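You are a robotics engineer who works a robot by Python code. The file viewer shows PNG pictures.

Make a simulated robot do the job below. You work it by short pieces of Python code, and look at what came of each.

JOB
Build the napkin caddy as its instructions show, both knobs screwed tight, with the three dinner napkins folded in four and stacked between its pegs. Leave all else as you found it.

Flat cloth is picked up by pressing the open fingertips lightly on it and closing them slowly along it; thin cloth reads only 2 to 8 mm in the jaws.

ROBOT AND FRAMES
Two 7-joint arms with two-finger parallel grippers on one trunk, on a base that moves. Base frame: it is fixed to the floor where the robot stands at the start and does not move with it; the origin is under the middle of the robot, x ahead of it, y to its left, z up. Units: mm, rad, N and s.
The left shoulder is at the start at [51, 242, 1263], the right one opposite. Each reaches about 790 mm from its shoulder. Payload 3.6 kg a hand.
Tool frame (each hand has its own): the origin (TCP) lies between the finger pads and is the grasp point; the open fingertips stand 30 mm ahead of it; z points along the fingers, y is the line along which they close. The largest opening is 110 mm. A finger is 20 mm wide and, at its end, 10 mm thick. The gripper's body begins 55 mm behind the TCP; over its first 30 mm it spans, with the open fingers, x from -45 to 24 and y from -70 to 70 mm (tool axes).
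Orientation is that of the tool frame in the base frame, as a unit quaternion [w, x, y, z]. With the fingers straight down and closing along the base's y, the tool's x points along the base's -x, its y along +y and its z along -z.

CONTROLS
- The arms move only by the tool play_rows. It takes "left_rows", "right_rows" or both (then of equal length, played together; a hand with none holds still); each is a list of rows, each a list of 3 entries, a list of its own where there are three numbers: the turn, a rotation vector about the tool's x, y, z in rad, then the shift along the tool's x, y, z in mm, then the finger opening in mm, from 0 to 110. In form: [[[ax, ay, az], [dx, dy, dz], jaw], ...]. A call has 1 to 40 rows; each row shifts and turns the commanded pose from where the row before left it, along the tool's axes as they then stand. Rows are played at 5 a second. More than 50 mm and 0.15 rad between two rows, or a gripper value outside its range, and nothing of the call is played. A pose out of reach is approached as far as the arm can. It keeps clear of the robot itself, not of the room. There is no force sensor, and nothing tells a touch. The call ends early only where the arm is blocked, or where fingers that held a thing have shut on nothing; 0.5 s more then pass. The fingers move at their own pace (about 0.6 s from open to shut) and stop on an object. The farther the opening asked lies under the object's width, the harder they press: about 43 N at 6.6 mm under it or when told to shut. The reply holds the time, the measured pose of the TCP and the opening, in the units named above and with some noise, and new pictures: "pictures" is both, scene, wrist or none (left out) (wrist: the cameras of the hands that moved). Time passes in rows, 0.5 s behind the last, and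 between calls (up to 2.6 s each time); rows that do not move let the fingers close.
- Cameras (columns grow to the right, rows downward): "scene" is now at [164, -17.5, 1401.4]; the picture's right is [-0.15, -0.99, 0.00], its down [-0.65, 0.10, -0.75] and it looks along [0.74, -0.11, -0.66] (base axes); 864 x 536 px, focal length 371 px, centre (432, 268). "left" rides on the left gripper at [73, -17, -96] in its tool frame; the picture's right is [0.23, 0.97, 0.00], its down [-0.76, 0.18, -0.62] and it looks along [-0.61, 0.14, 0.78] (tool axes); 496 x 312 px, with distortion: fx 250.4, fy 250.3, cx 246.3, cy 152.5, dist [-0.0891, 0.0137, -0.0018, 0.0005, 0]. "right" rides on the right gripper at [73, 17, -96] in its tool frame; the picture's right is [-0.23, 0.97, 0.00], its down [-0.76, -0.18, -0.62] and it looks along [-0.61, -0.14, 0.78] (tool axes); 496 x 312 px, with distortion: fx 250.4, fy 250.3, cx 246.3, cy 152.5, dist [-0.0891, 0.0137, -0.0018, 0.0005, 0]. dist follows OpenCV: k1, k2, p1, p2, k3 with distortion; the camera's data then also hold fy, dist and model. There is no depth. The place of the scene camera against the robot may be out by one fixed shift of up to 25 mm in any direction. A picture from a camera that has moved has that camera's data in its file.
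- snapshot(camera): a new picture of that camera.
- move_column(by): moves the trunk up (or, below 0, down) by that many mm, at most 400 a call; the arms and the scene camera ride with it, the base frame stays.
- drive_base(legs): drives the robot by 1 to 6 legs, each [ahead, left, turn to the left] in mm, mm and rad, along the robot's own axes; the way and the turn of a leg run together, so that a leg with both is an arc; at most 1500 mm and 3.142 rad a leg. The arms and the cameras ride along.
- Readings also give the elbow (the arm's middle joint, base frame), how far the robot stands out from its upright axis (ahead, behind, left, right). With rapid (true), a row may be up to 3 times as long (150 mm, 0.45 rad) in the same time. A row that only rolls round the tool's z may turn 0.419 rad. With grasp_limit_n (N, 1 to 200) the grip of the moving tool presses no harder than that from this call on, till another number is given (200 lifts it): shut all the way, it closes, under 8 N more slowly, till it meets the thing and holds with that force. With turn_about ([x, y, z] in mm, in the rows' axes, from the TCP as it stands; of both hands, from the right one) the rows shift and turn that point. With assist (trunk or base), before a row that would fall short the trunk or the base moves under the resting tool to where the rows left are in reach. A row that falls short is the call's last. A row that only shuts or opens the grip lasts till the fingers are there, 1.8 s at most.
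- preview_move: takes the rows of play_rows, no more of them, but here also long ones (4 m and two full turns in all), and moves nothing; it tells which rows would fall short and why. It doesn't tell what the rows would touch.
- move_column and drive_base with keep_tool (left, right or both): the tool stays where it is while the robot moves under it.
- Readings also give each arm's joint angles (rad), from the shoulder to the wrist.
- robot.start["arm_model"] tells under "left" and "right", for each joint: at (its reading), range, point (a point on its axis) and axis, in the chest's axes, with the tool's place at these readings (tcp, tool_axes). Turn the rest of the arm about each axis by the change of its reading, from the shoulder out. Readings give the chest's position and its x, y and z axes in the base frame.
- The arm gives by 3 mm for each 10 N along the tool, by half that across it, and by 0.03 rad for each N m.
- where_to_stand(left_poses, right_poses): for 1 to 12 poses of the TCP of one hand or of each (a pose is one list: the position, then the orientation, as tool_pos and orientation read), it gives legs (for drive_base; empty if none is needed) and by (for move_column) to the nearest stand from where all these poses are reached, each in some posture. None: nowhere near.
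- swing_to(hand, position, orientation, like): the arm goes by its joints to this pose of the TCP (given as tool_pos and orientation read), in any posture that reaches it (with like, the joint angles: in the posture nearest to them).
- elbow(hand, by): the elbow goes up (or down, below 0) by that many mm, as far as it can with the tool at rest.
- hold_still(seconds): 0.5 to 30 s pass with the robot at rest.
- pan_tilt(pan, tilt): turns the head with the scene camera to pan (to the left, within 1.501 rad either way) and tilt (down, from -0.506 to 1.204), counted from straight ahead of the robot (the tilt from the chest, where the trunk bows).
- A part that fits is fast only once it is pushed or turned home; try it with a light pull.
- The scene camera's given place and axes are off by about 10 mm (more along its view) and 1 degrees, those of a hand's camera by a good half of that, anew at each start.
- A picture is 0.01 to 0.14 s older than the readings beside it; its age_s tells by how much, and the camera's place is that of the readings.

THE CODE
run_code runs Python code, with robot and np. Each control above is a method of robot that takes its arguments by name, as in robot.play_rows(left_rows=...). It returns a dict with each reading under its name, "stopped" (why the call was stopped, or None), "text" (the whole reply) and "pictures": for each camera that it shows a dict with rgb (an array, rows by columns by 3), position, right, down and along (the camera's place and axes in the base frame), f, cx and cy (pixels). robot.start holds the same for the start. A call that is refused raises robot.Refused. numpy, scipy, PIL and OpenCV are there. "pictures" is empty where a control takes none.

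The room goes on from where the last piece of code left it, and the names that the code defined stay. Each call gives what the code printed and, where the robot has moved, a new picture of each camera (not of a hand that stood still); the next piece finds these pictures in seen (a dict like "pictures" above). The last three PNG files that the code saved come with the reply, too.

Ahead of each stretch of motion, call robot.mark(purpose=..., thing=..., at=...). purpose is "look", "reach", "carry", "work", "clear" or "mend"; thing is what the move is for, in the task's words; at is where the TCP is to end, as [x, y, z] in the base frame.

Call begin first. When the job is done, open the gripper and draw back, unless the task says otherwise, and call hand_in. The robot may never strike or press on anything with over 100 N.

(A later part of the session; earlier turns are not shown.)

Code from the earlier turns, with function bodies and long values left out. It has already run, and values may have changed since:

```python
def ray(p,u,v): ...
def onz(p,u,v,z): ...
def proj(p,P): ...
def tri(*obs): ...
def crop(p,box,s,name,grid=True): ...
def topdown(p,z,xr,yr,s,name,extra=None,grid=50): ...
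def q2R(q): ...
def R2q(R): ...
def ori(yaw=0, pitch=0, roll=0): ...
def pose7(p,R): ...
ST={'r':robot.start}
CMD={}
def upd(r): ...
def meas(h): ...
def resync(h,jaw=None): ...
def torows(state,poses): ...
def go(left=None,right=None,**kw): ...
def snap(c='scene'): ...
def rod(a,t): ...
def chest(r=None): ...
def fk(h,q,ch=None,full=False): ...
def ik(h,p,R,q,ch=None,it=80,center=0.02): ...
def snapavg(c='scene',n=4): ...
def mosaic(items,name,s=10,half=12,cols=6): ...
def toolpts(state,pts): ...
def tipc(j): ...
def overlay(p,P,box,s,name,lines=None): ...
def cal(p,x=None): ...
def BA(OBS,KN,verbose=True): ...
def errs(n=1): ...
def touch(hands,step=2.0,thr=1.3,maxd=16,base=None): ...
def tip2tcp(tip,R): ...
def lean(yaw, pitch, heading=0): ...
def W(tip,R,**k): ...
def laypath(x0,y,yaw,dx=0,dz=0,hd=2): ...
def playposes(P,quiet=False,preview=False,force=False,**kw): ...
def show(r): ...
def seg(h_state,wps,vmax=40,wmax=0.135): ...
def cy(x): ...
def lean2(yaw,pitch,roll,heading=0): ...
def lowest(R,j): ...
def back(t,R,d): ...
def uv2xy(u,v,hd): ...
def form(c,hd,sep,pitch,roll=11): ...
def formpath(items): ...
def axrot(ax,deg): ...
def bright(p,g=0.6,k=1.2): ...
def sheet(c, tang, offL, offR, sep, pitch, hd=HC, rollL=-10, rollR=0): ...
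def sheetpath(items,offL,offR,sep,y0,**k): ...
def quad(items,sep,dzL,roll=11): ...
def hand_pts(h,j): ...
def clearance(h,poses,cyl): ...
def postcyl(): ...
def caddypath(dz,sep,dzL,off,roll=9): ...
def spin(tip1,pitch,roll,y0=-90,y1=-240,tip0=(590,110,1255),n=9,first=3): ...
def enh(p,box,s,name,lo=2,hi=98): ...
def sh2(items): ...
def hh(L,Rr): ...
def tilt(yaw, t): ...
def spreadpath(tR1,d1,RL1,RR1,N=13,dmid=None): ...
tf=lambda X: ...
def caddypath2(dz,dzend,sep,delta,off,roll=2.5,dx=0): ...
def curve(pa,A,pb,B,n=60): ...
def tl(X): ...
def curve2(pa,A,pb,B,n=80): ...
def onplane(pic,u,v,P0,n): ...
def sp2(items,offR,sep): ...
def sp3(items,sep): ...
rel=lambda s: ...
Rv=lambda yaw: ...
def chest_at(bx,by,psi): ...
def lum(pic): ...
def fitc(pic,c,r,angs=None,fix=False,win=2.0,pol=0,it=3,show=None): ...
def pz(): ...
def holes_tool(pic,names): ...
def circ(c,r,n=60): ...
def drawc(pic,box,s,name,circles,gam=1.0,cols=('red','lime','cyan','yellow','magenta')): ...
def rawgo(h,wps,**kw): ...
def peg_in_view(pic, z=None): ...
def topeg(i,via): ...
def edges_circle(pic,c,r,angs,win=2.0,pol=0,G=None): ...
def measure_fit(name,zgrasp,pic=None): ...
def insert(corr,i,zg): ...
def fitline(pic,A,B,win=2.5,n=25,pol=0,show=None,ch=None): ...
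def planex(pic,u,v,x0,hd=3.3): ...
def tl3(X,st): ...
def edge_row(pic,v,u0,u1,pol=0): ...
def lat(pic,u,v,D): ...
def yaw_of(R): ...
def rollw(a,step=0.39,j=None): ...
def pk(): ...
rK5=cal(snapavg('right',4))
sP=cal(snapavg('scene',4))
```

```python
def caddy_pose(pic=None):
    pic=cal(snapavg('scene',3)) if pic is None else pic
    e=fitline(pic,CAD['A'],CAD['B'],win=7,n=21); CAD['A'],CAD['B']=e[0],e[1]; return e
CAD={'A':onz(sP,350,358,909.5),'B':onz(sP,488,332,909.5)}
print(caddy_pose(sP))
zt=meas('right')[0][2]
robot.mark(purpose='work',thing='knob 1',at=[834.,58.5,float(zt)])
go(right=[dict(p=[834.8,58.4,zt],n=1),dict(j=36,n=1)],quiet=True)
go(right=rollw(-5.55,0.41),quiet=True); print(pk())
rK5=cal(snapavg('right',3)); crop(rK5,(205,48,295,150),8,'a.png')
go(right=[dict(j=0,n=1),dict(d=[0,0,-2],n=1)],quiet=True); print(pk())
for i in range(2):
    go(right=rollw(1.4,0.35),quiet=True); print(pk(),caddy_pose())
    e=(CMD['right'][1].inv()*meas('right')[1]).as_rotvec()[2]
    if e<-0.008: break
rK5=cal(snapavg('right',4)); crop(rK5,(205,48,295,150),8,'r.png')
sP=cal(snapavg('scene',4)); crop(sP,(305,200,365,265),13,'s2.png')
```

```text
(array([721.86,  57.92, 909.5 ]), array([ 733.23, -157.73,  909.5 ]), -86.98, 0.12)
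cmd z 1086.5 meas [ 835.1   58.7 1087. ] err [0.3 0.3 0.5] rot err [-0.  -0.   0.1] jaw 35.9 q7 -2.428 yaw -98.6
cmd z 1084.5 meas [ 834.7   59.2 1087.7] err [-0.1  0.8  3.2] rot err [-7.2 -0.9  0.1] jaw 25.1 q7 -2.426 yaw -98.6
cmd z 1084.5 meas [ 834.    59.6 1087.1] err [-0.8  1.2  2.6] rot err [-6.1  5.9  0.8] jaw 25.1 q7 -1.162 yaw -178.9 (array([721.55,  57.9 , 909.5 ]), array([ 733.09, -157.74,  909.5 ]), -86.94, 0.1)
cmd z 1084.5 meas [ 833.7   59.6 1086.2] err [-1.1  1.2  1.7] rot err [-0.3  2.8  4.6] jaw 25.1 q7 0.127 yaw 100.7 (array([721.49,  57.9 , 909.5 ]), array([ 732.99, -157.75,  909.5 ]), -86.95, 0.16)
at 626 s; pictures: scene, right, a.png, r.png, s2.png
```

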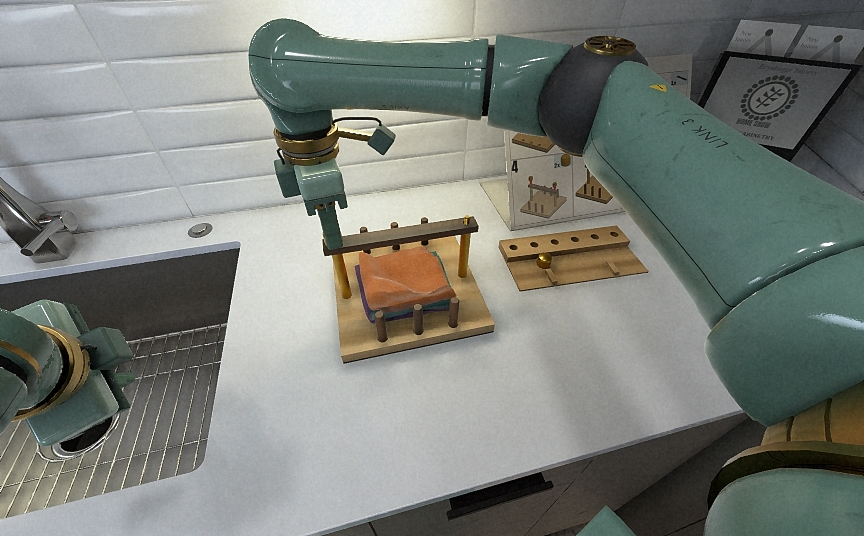

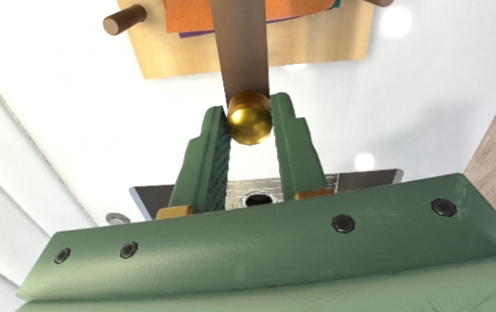

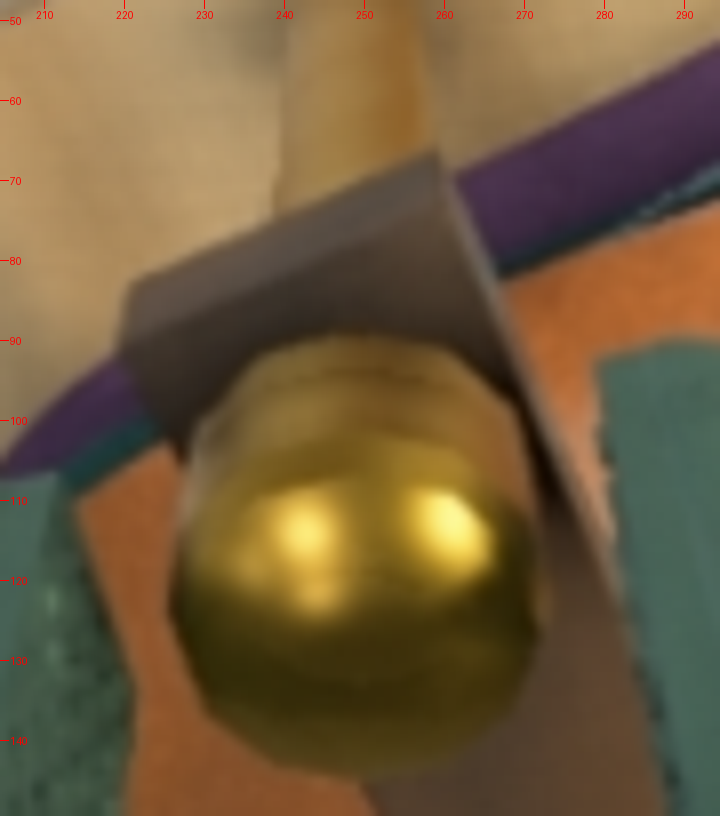

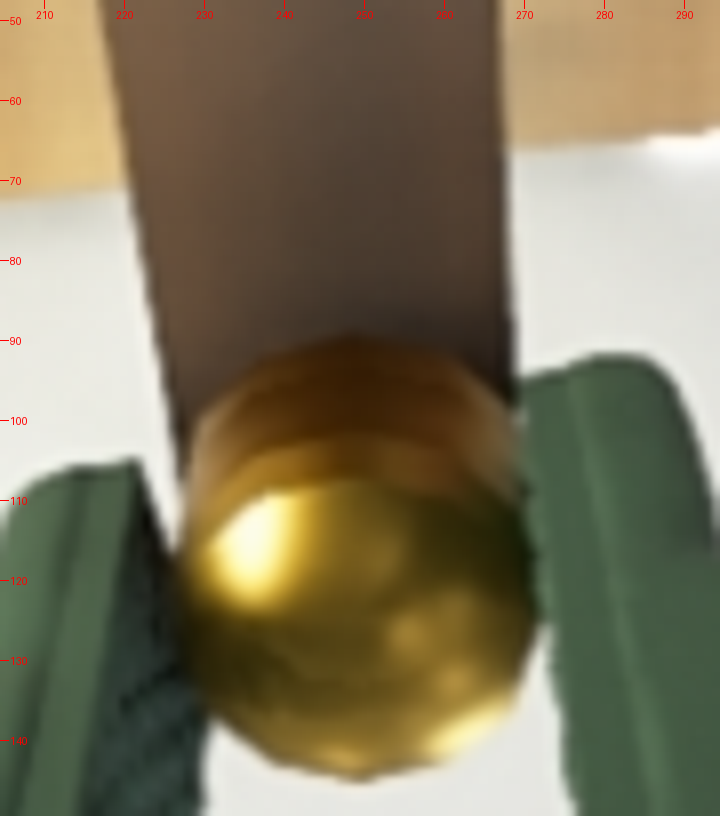

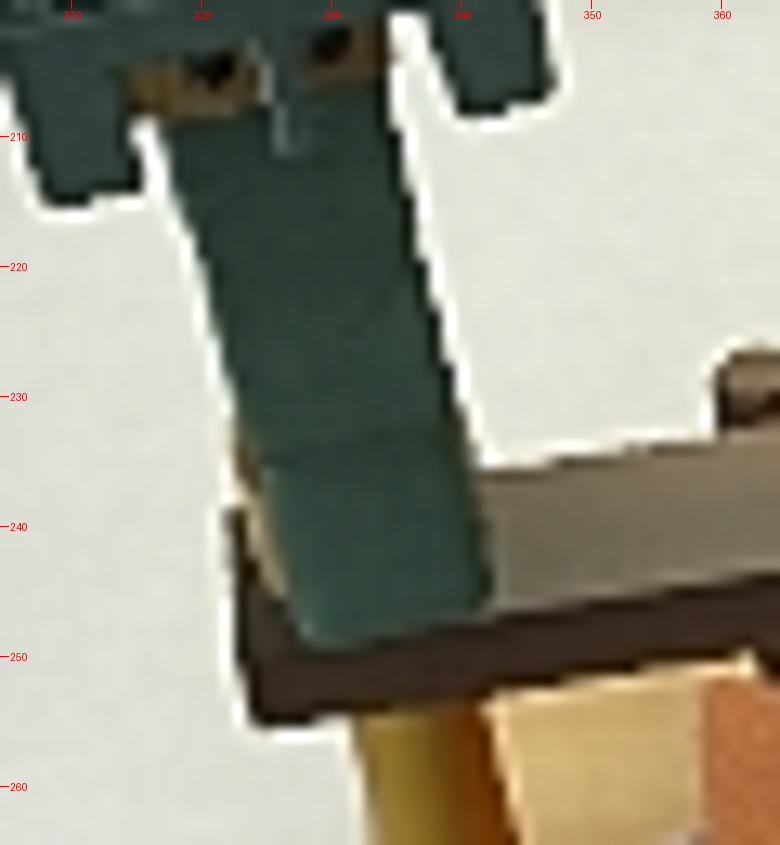

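```python
print(pk())
robot.mark(purpose="work", thing="knob", at=[834.8,58.4,1084.0])
go(right=rollw(1.4,0.35))
print(pk())
print(caddy_pose())
```

```text
cmd z 1084.5 meas [ 833.7   59.6 1086.2] err [-1.1  1.2  1.7] rot err [-0.3  2.8  4.6] jaw 25.1 q7 0.127 yaw 100.7
left [ 674.5  294.2 1050.6] open 21.6 err [-0.2 -0.5 -0.2] ang 0.000 q [1.752, 0.541, -1.866, 2.032, 1.347, -1.538, 0.585] elb [413.0, 483.0, 1280.0]
right [ 833.3   59.7 1085.5] open 25.1 err [-1.5  1.3  1. ] ang 0.006 q [1.864, 0.511, -1.861, 1.384, 2.306, -1.712, 1.414] elb [716.2, -202.0, 1312.1]
t 626.8 stopped None
cmd z 1084.5 meas [ 833.3   59.7 1085.5] err [-1.5  1.3  1. ] rot err [3.6 2.7 4.5] jaw 25.1 q7 1.414 yaw 20.5
(array([721.41,  57.9 , 909.5 ]), array([ 732.95, -157.75,  909.5 ]), -86.94, 0.07)
at 627 s; pictures: scene, right
```

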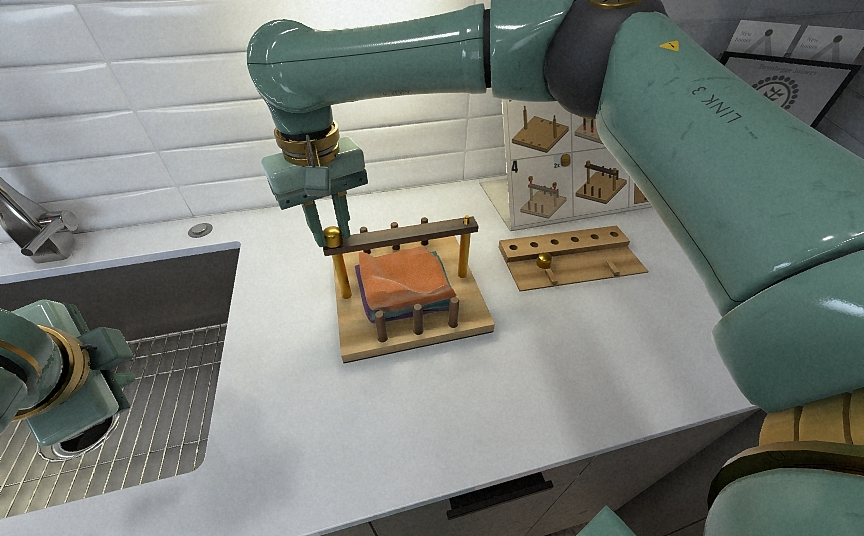

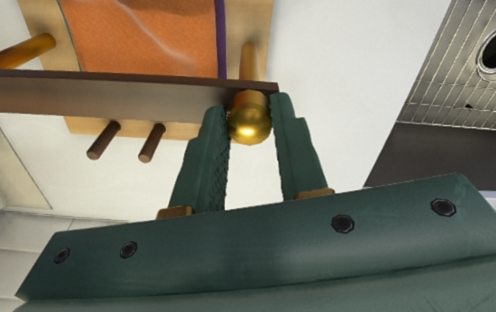

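```python
import inspect
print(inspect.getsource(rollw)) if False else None
go(right=[dict(d=[0,0,-0.7],n=1)]+rollw(1.2,0.3))
print(pk())
print(caddy_pose())
```

```text
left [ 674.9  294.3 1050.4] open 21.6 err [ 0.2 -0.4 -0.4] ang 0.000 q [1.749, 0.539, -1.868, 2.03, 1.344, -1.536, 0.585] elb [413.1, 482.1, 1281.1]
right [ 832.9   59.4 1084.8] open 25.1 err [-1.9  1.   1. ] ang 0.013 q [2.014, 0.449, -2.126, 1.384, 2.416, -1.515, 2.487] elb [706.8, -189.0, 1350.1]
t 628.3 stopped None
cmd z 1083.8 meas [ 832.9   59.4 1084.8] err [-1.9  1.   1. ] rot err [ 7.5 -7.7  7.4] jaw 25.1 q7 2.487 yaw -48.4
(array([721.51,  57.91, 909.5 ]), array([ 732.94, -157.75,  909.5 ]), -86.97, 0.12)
at 628 s; pictures: scene, right
```

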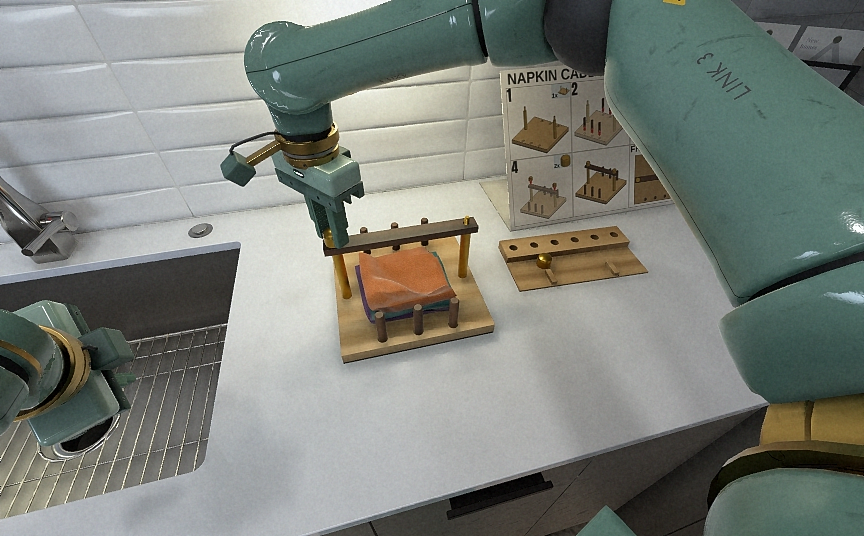

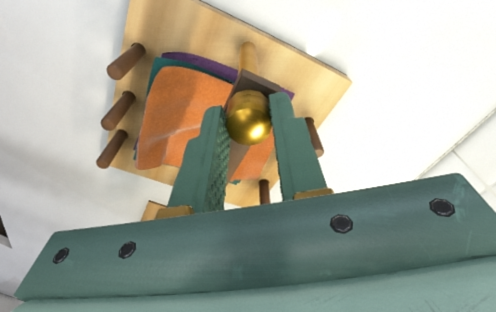

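```python
go(right=[dict(p=[834.6,58.6,1085.3],n=1),dict(j=36,n=1)])
print(pk())
go(right=[dict(d=[0,0,0.9],n=1)]+rollw(-5.4,0.41))
print(pk())
s=snapavg('scene',4) if False else None
```

```text
left [ 675.2  294.1 1050.5] open 21.6 err [ 0.5 -0.6 -0.3] ang 0.000 q [1.749, 0.539, -1.868, 2.03, 1.344, -1.536, 0.585] elb [413.1, 482.1, 1281.1]
right [ 834.1   60.  1086. ] open 36.1 err [-0.5  1.4  0.7] ang 0.007 q [2.016, 0.449, -2.122, 1.384, 2.41, -1.513, 2.484] elb [706.9, -189.1, 1351.1]
t 629.1 stopped None
cmd z 1085.3 meas [ 834.1   60.  1086. ] err [-0.5  1.4  0.7] rot err [-0.6 -6.3  2.9] jaw 36.1 q7 2.484 yaw -48.2
left [ 675.3  294.1 1050.4] open 21.6 err [ 0.6 -0.6 -0.4] ang 0.000 q [1.749, 0.539, -1.868, 2.03, 1.344, -1.536, 0.585] elb [413.1, 482.1, 1281.1]
right [ 834.    59.9 1086.7] open 36.1 err [-0.6  1.3  0.5] ang 0.005 q [1.388, 0.466, -1.075, 1.384, 2.161, -2.403, -2.429] elb [713.0, -190.9, 1199.1]
t 632.5 stopped None
cmd z 1086.2 meas [ 834.    59.9 1086.7] err [-0.6  1.3  0.5] rot err [-1.7 -4.1 -2.7] jaw 36.1 q7 -2.429 yaw -98.4
at 632 s; pictures: scene, right
```

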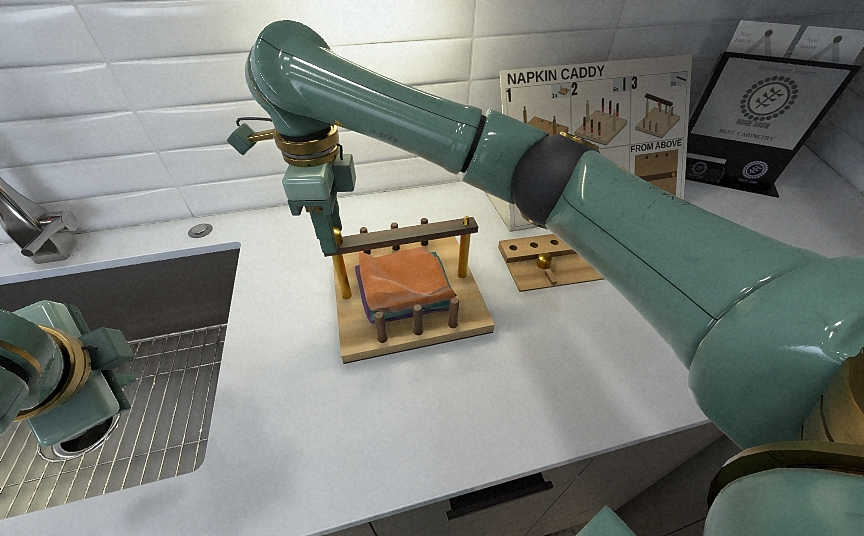

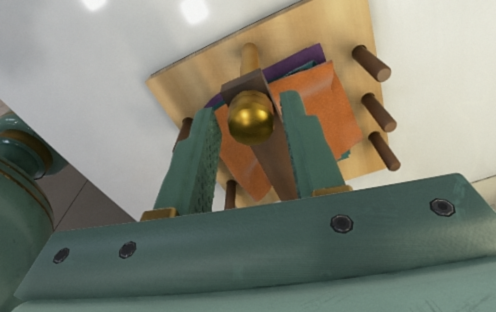

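```python
go(right=[dict(j=0,n=1),dict(d=[0,0,-1.0],n=1)],quiet=True)
print(pk())
go(right=rollw(0.9,0.3),quiet=True)
print(pk())
print(caddy_pose())
```

```text
cmd z 1085.2 meas [ 834.5   60.  1086.8] err [-0.1  1.4  1.6] rot err [-3.  -2.6  2.9] jaw 24.8 q7 -2.424 yaw -98.8
cmd z 1085.2 meas [ 834.3   59.9 1086.3] err [-0.3  1.3  1.1] rot err [-1.   3.9  7.1] jaw 24.8 q7 -1.621 yaw -150.6
(array([720.98,  57.88, 909.5 ]), array([ 733.02, -157.75,  909.5 ]), -86.8, 0.17)
at 634 s; pictures: scene, right
```

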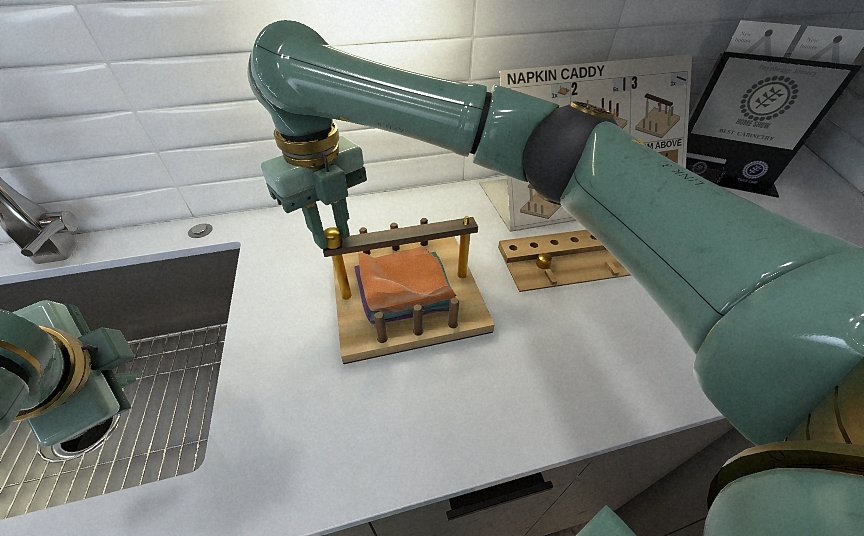

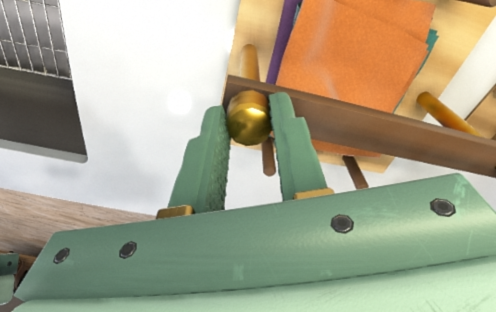

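```python
go(right=[dict(d=[0,0,-0.5],n=1)]+rollw(0.9,0.3),quiet=True)
print(pk())
print(caddy_pose())
```

```text
cmd z 1084.7 meas [ 834.    59.8 1085.9] err [-0.6  1.2  1.2] rot err [-5.5  3.1  5. ] jaw 24.8 q7 -0.799 yaw 158.0
(array([721.02,  57.88, 909.5 ]), array([ 733.04, -157.75,  909.5 ]), -86.81, 0.1)
at 635 s; pictures: scene, right
```

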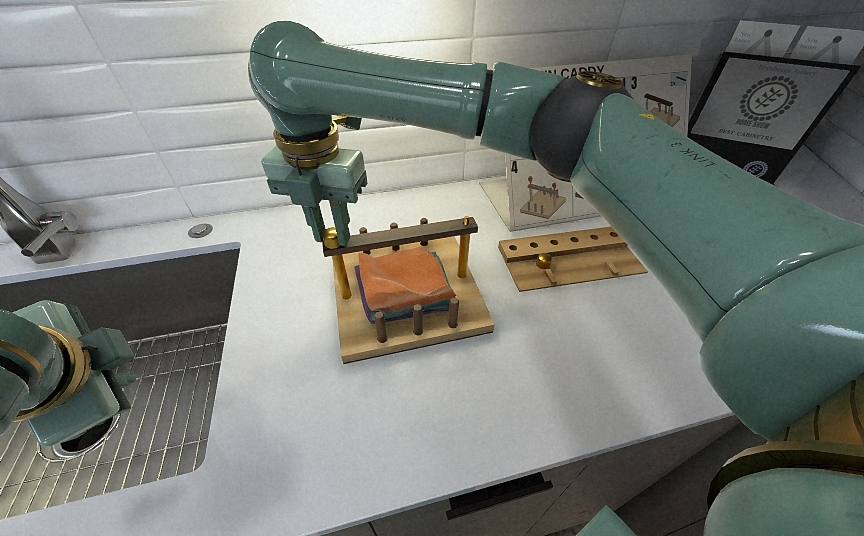

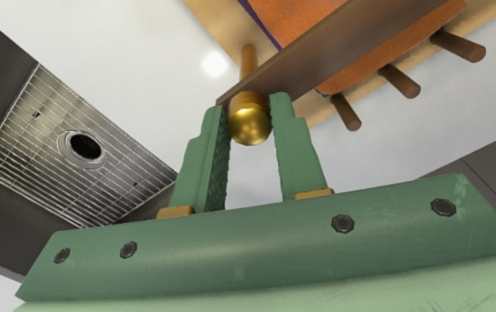

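```python
go(right=[dict(d=[0,0,-0.4],n=1)]+rollw(1.05,0.35),quiet=True)
print(pk())
print(caddy_pose())
```

```text
cmd z 1084.3 meas [ 833.2   59.4 1085.5] err [-1.4  0.8  1.2] rot err [-0.2  2.8  4.3] jaw 24.8 q7 0.169 yaw 97.9
(array([720.99,  57.88, 909.5 ]), array([ 733.03, -157.75,  909.5 ]), -86.8, 0.13)
at 637 s; pictures: scene, right
```

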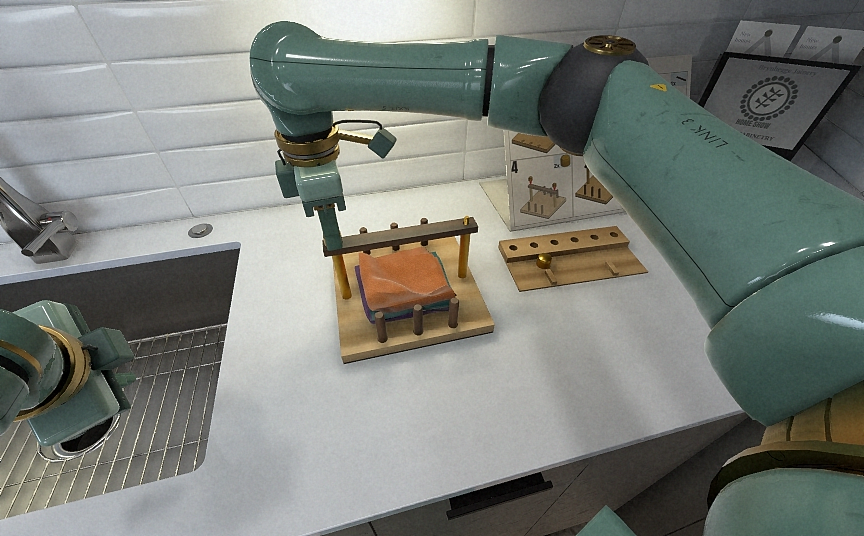

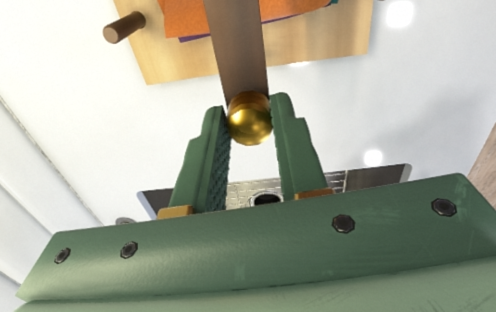

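```python
go(right=[dict(d=[0,0,-1.2],n=1)]+rollw(1.2,0.3),quiet=True)
print(pk())
print(caddy_pose())
```

```text
cmd z 1083.1 meas [ 832.5   59.7 1084.7] err [-2.1  1.1  1.6] rot err [5.3 3.5 5. ] jaw 24.8 q7 1.278 yaw 29.1
(array([721.11,  57.89, 909.5 ]), array([ 732.97, -157.75,  909.5 ]), -86.85, 0.06)
at 638 s; pictures: scene, right
```

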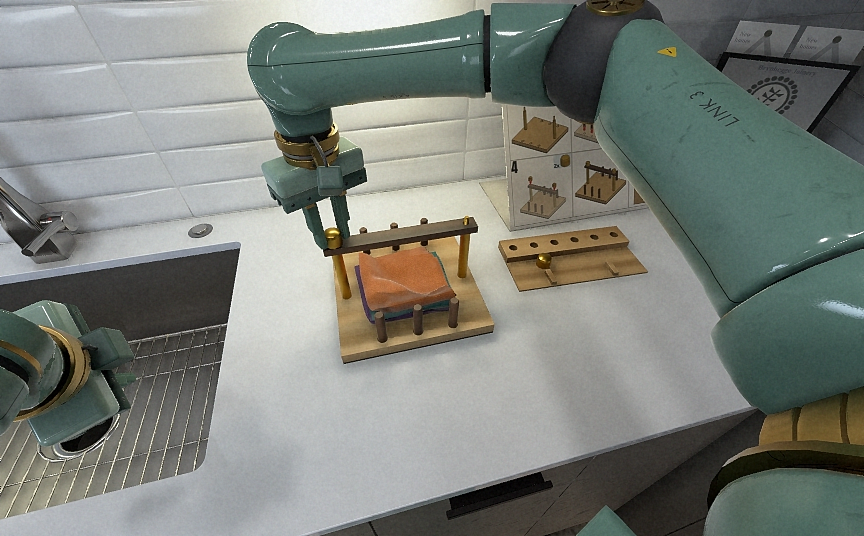

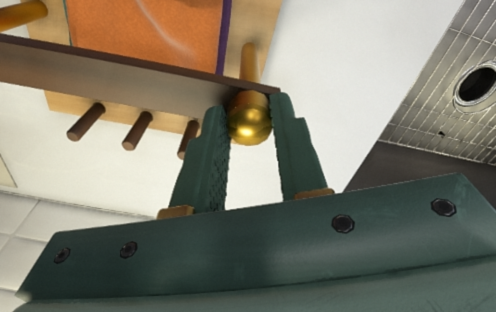

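```python
import inspect
ps=snapavg('scene',6)
crop(ps,(305,210,365,275),14,'k_s.png',grid=False)
pr=snapavg('right',4)
crop(pr,(200,60,310,160),8,'k_r.png',grid=False)
```

```text
at 638 s; pictures: k_s.png, k_r.png
```

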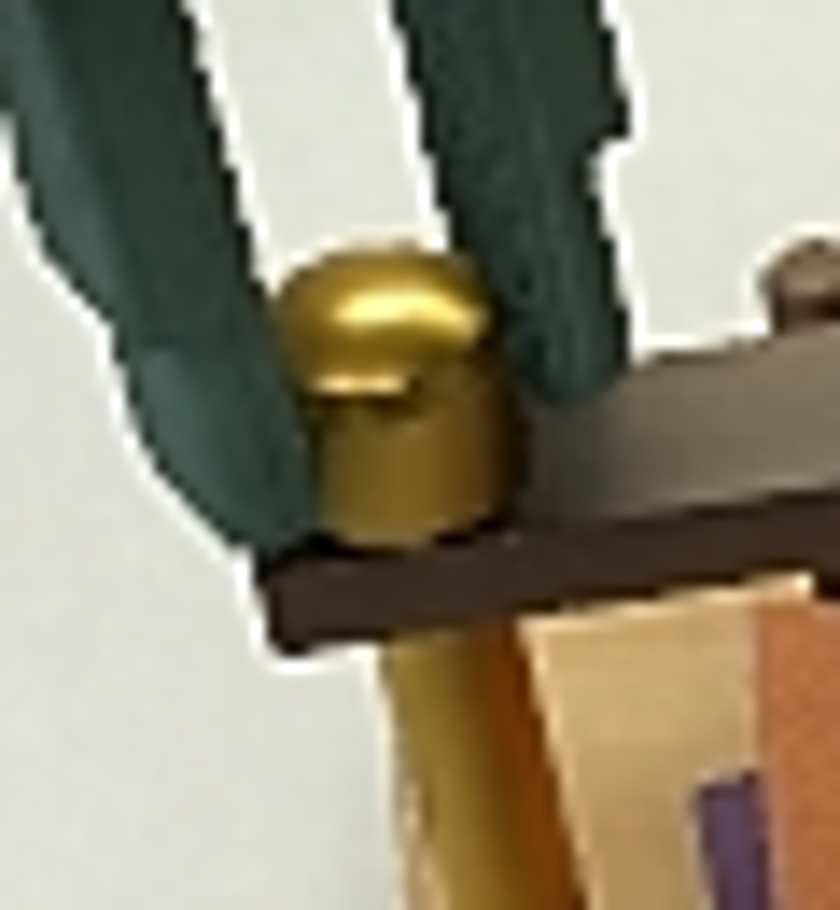

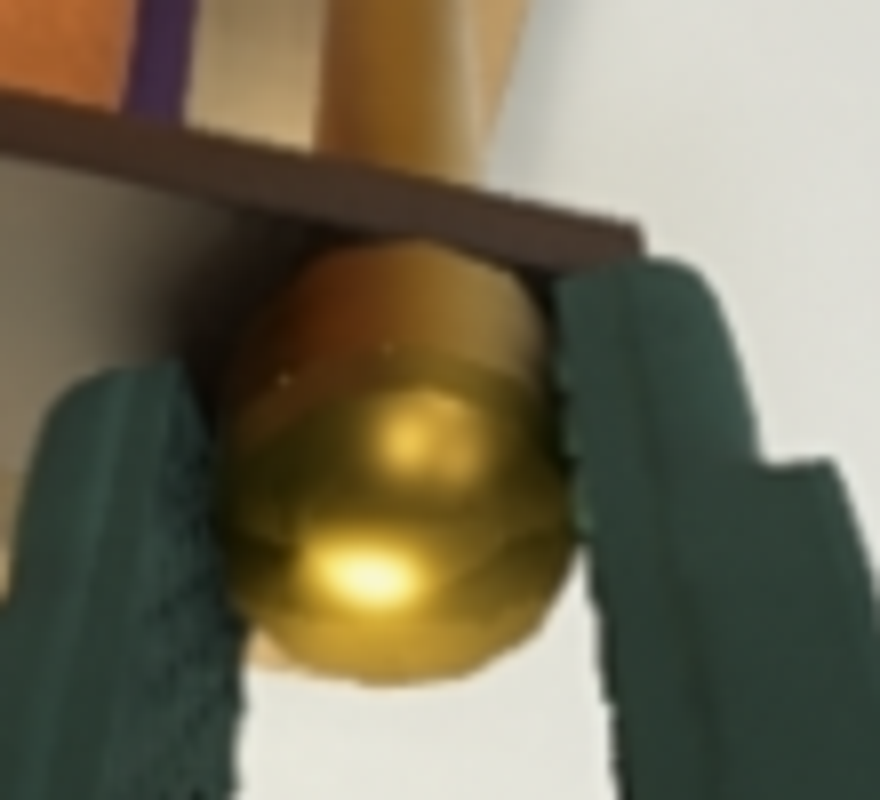

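```python
go(right=rollw(0.7,0.24),quiet=True)
print(pk())
print(caddy_pose())
```

```text
cmd z 1083.1 meas [ 832.3   59.8 1084.2] err [-2.3  1.2  1.1] rot err [ 6.2  1.4 -1.4] jaw 24.8 q7 1.909 yaw -10.7
(array([721.07,  57.89, 909.5 ]), array([ 733.03, -157.75,  909.5 ]), -86.83, 0.11)
at 639 s; pictures: scene, right
```

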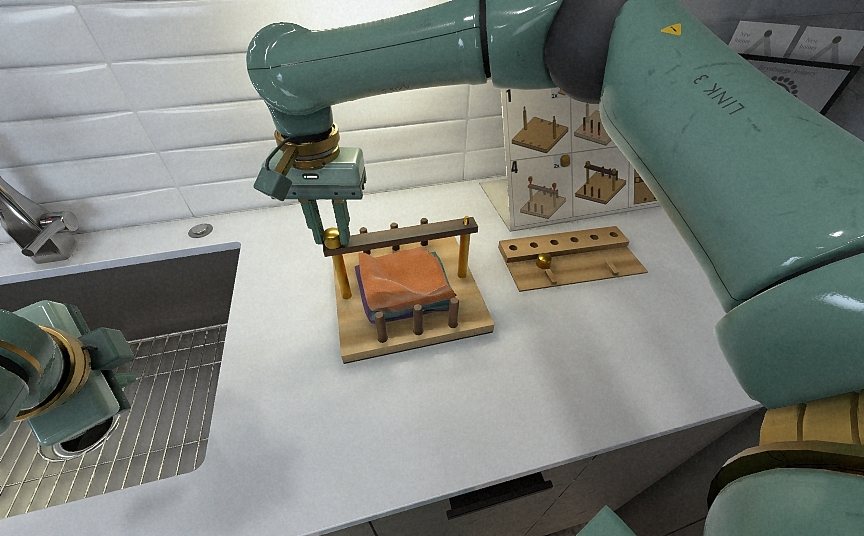

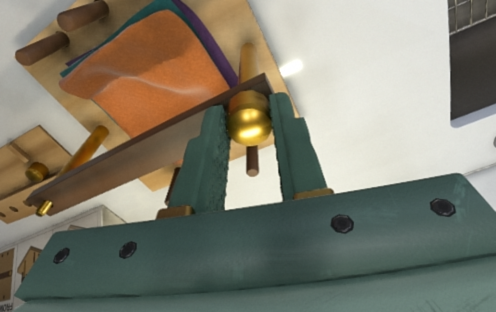

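```python
go(right=rollw(0.24,0.08),quiet=True)
print(pk())
print(caddy_pose())
```

```text
cmd z 1083.1 meas [ 832.3   59.9 1084.2] err [-2.3  1.3  1.1] rot err [ 3.5 -2.8  3.7] jaw 24.8 q7 2.133 yaw -24.7
(array([721.39,  57.91, 909.5 ]), array([ 732.93, -157.76,  909.5 ]), -86.94, 0.14)
at 640 s; pictures: scene, right
```

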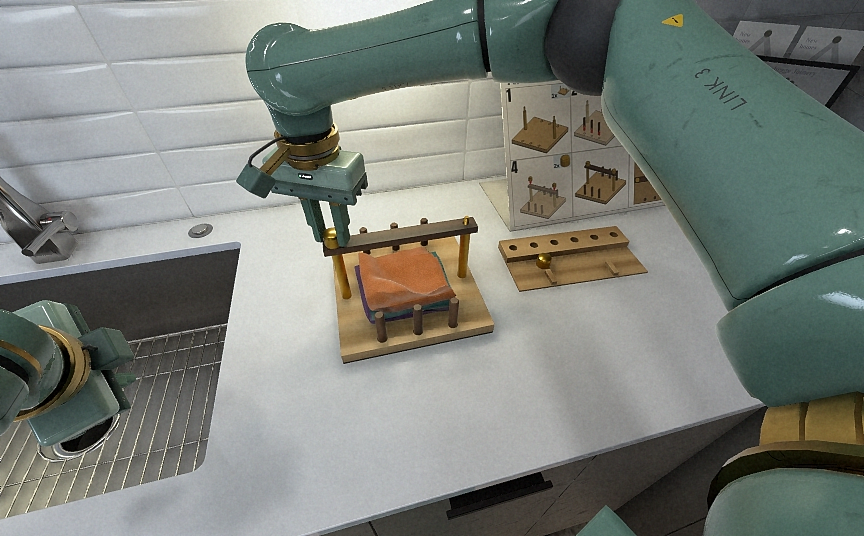

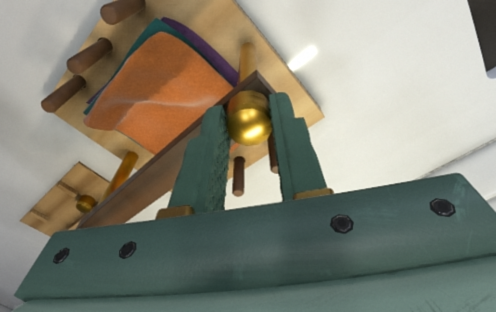

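```python
go(right=rollw(0.55,0.14),quiet=True)
print(pk())
print(caddy_pose())
```

```text
cmd z 1083.1 meas [ 832.7   60.2 1083.8] err [-1.9  1.6  0.7] rot err [ 3.4 -6.3  0.7] jaw 24.8 q7 2.627 yaw -56.1
(array([721.98,  57.94, 909.5 ]), array([ 733.07, -157.75,  909.5 ]), -87.06, 0.12)
at 641 s; pictures: scene, right
```

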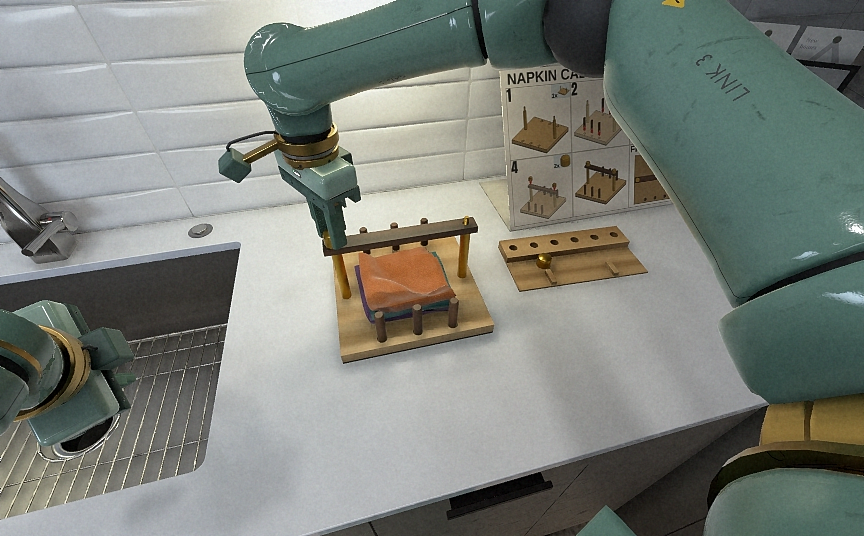

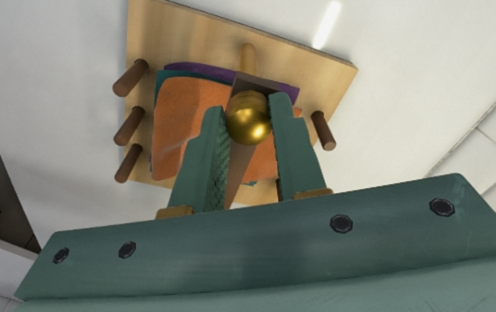

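```python
pa=snapavg('right',4); sa=snapavg('scene',4)
go(right=[dict(d=[0,0,4.5],n=2)],quiet=True)
print(pk())
pb=snapavg('right',4); sb=snapavg('scene',4)
from PIL import Image
def side(ps,box,s,name):
    ims=[Image.fromarray(np.clip(p['rgb'],0,255).astype(np.uint8)).crop(box).resize(((box[2]-box[0])*s,(box[3]-box[1])*s),Image.BICUBIC) for p in ps]
    W_=sum(i.width for i in ims)+10*(len(ims)-1)
    o=Image.new('RGB',(W_,ims[0].height),(255,255,255)); x=0
    for i in ims: o.paste(i,(x,0)); x+=i.width+10
    o.save(name)
side([pa,pb],(200,30,310,160),6,'k_r.png')
side([sa,sb],(305,210,375,370),6,'k_s.png')
print(caddy_pose())
```

```text
cmd z 1087.6 meas [ 834.7   59.7 1085.6] err [ 0.1  1.1 -2. ] rot err [-0.1 -4.5  0.7] jaw 24.6 q7 2.623 yaw -56.1
(array([724.82,  58.09, 909.5 ]), array([ 733.45, -157.73,  909.5 ]), -87.71, 0.1)
at 642 s; pictures: scene, k_r.png, k_s.png
```

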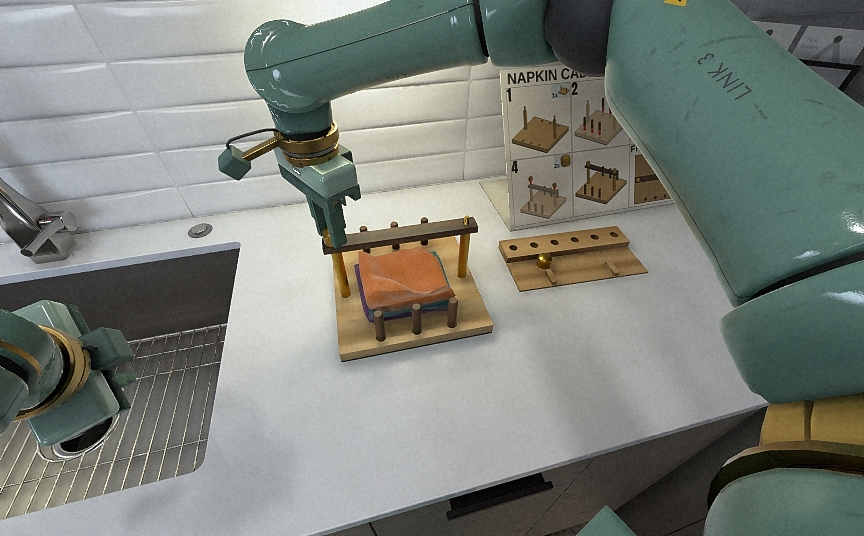

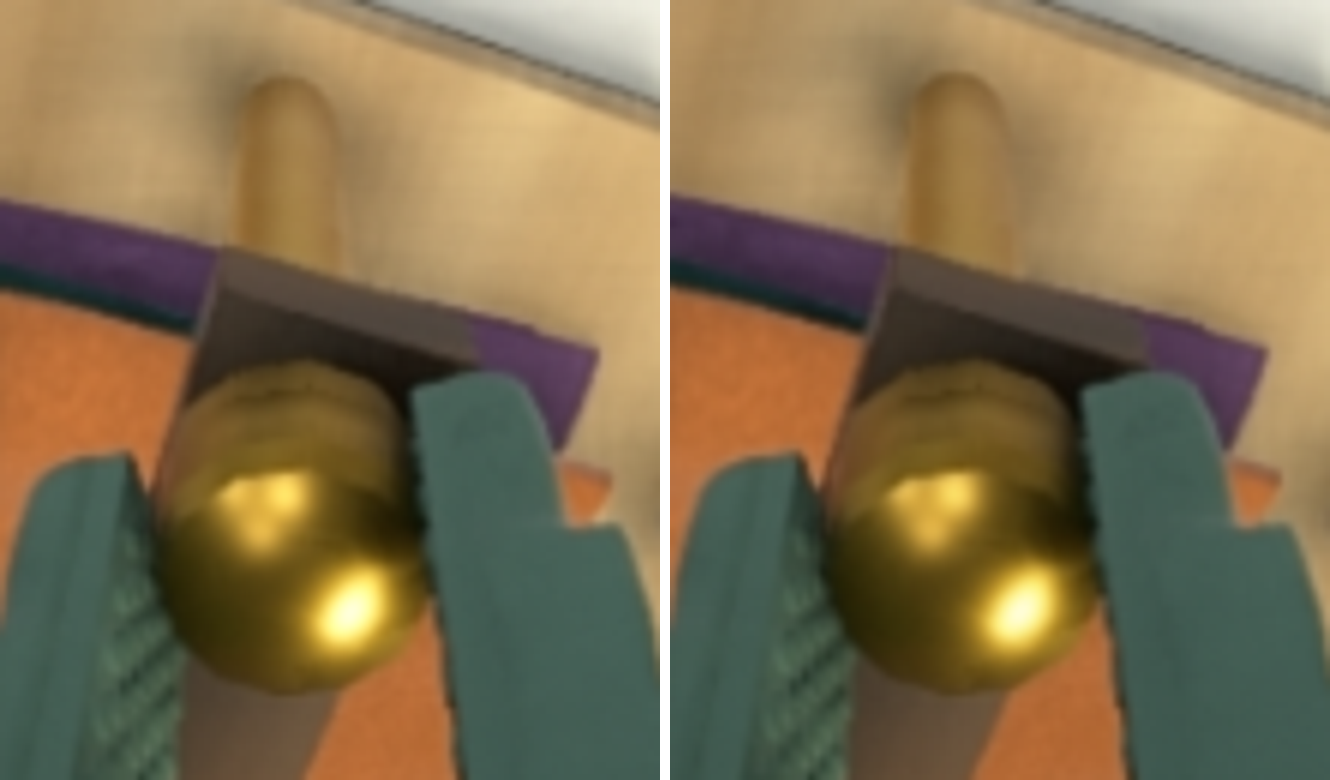

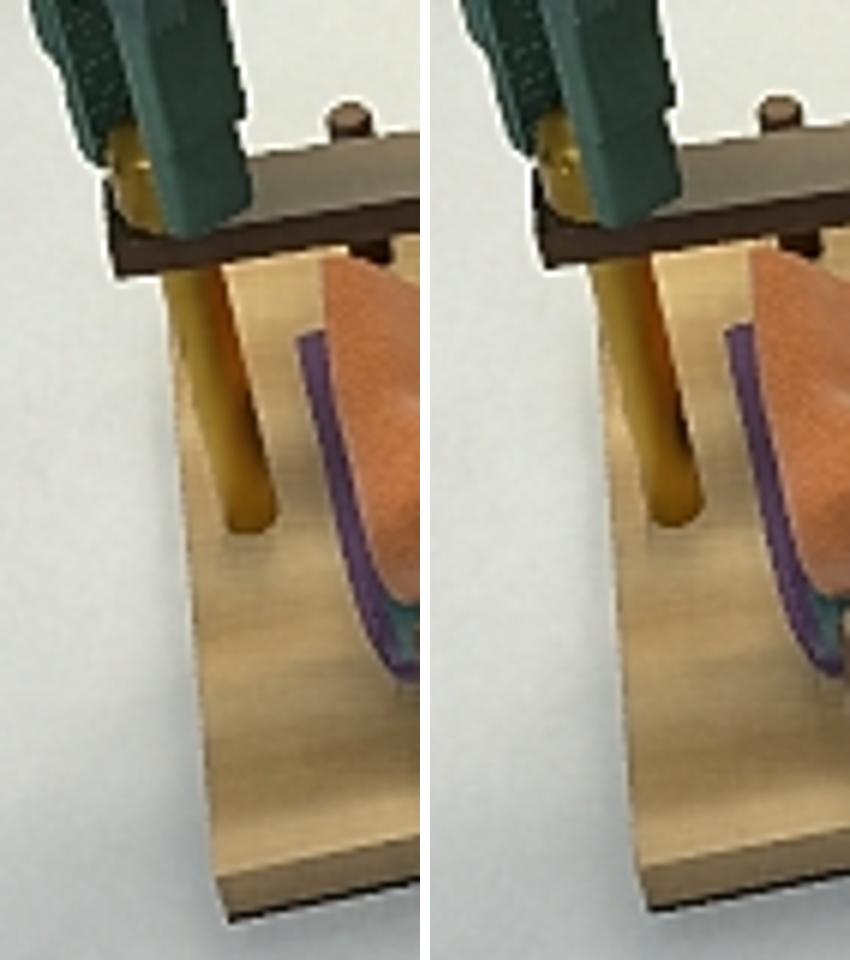

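```python
go(right=[dict(p=[834.2,58.6,1083.6],n=2),dict(j=36,n=1)],quiet=True)
print(pk())
go(right=[dict(p=[834.4,58.6,1085.2],n=1)]+rollw(-5.55,0.41),quiet=True)
print(pk())
p_open2=snapavg('right',4)
go(right=[dict(j=0,n=1),dict(d=[0,0,-1.0],n=1)],quiet=True)
print(pk())
go(right=rollw(0.9,0.3),quiet=True)
print(pk())
print(caddy_pose())
```

```text
cmd z 1083.6 meas [ 833.2   59.6 1083.6] err [-1.  1.  0.] rot err [-0.1 -4.5  0.7] jaw 35.6 q7 2.627 yaw -56.1
cmd z 1085.2 meas [ 833.6   59.7 1085. ] err [-0.8  1.1 -0.2] rot err [-2.8  0.2  0.1] jaw 35.6 q7 -2.435 yaw -98.0
cmd z 1084.2 meas [ 833.4   60.  1085.3] err [-1.   1.4  1.1] rot err [-2.8  0.2  1.6] jaw 24.8 q7 -2.431 yaw -98.1
cmd z 1084.2 meas [ 831.9   61.2 1084.9] err [-2.5  2.6  0.7] rot err [-3.9 -1.  -3.3] jaw 24.8 q7 -1.628 yaw -149.4
(array([720.52,  57.92, 909.5 ]), array([ 732.92, -157.75,  909.5 ]), -86.71, 0.15)
at 649 s; pictures: scene, right
```

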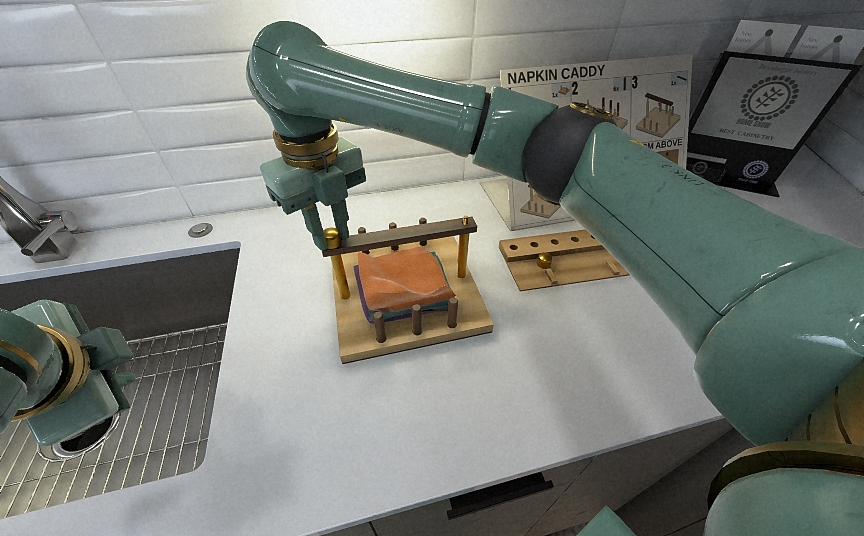

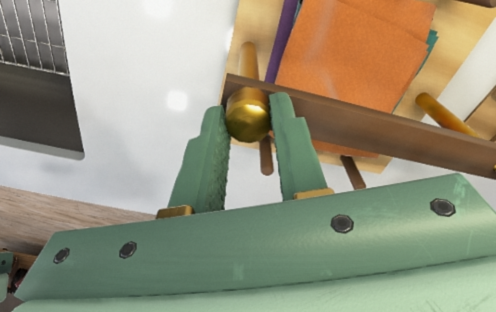

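```python
pa=snapavg('right',6); sa=snapavg('scene',4)
go(right=rollw(0.24,0.08),quiet=True)
print(pk())
pb=snapavg('right',6); sb=snapavg('scene',4)
side([pa,pb],(210,70,290,155),8,'k_r.png')
side([sa,sb],(305,210,365,275),10,'k_s.png')
print(caddy_pose())
```

```text
cmd z 1084.2 meas [ 831.6   61.6 1084.8] err [-2.8  3.   0.6] rot err [-5.6 -2.8 -2.3] jaw 24.8 q7 -1.412 yaw -163.2
(array([720.53,  57.92, 909.5 ]), array([ 732.76, -157.76,  909.5 ]), -86.75, 0.16)
at 650 s; pictures: scene, right, k_r.png, k_s.png
```

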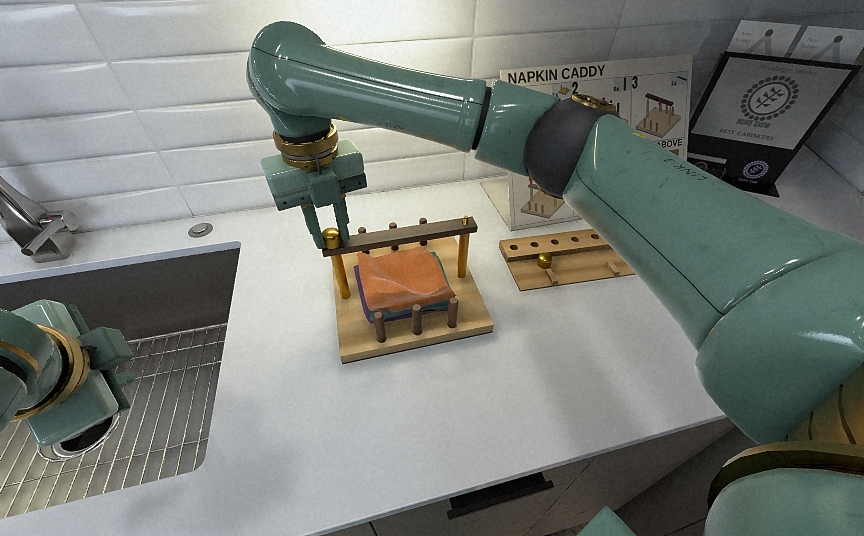

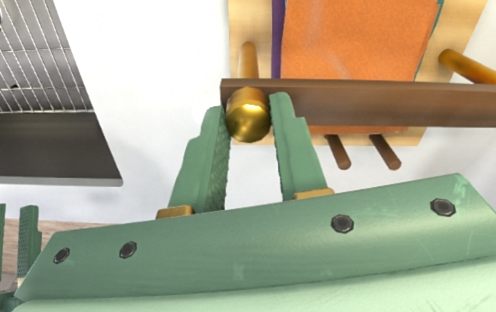

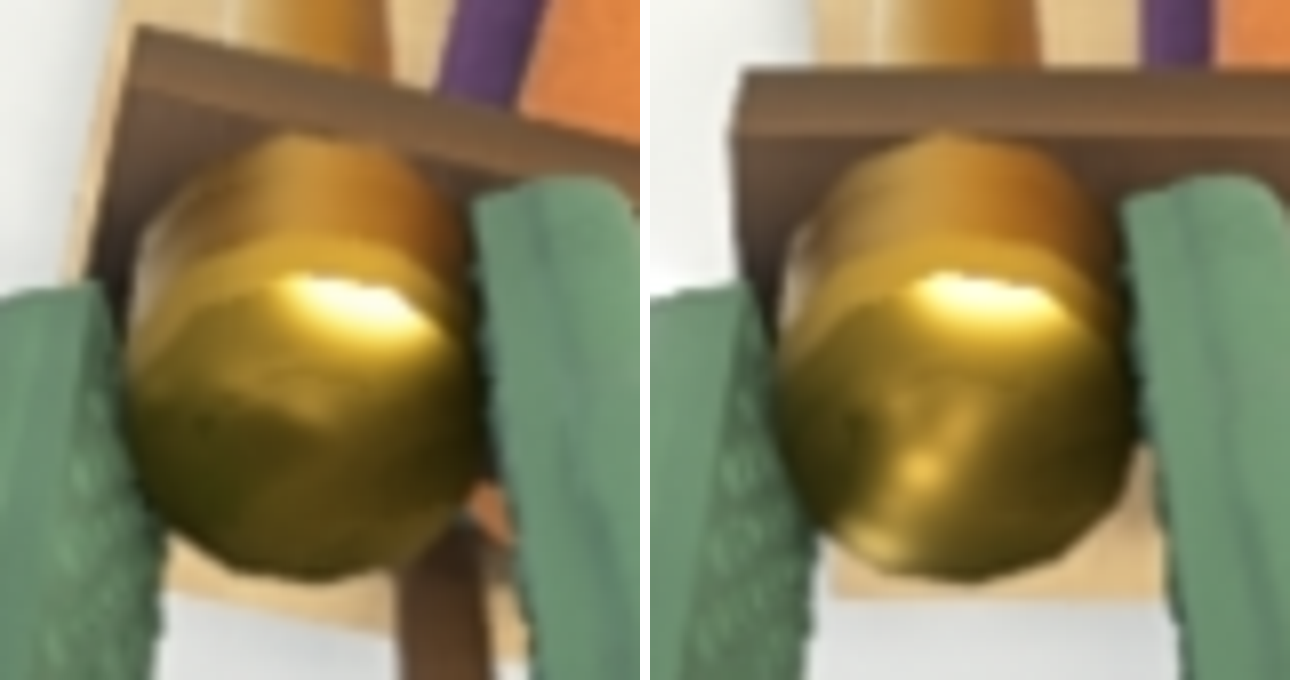

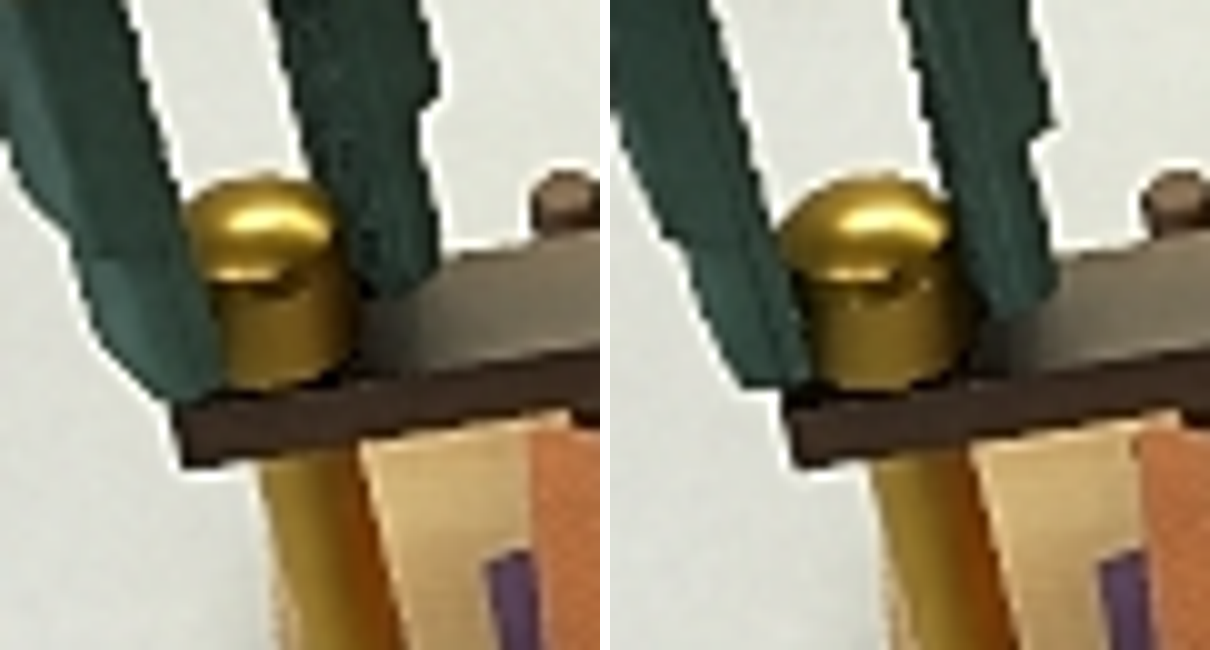

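```python
pa=pb
go(right=[dict(p=[833.0,60.0,1083.9],n=1)]+rollw(0.75,0.25),quiet=True)
print(pk())
pb=snapavg('right',6); sb=snapavg('scene',4)
side([pa,pb],(210,70,290,155),8,'k_r.png')
print(caddy_pose())
```

```text
cmd z 1083.9 meas [ 831.4   62.9 1084.4] err [-1.6  2.9  0.5] rot err [-3.9  0.9 -1.3] jaw 24.8 q7 -0.721 yaw 153.8
(array([720.52,  57.92, 909.5 ]), array([ 732.77, -157.76,  909.5 ]), -86.75, 0.08)
at 651 s; pictures: scene, right, k_r.png
```

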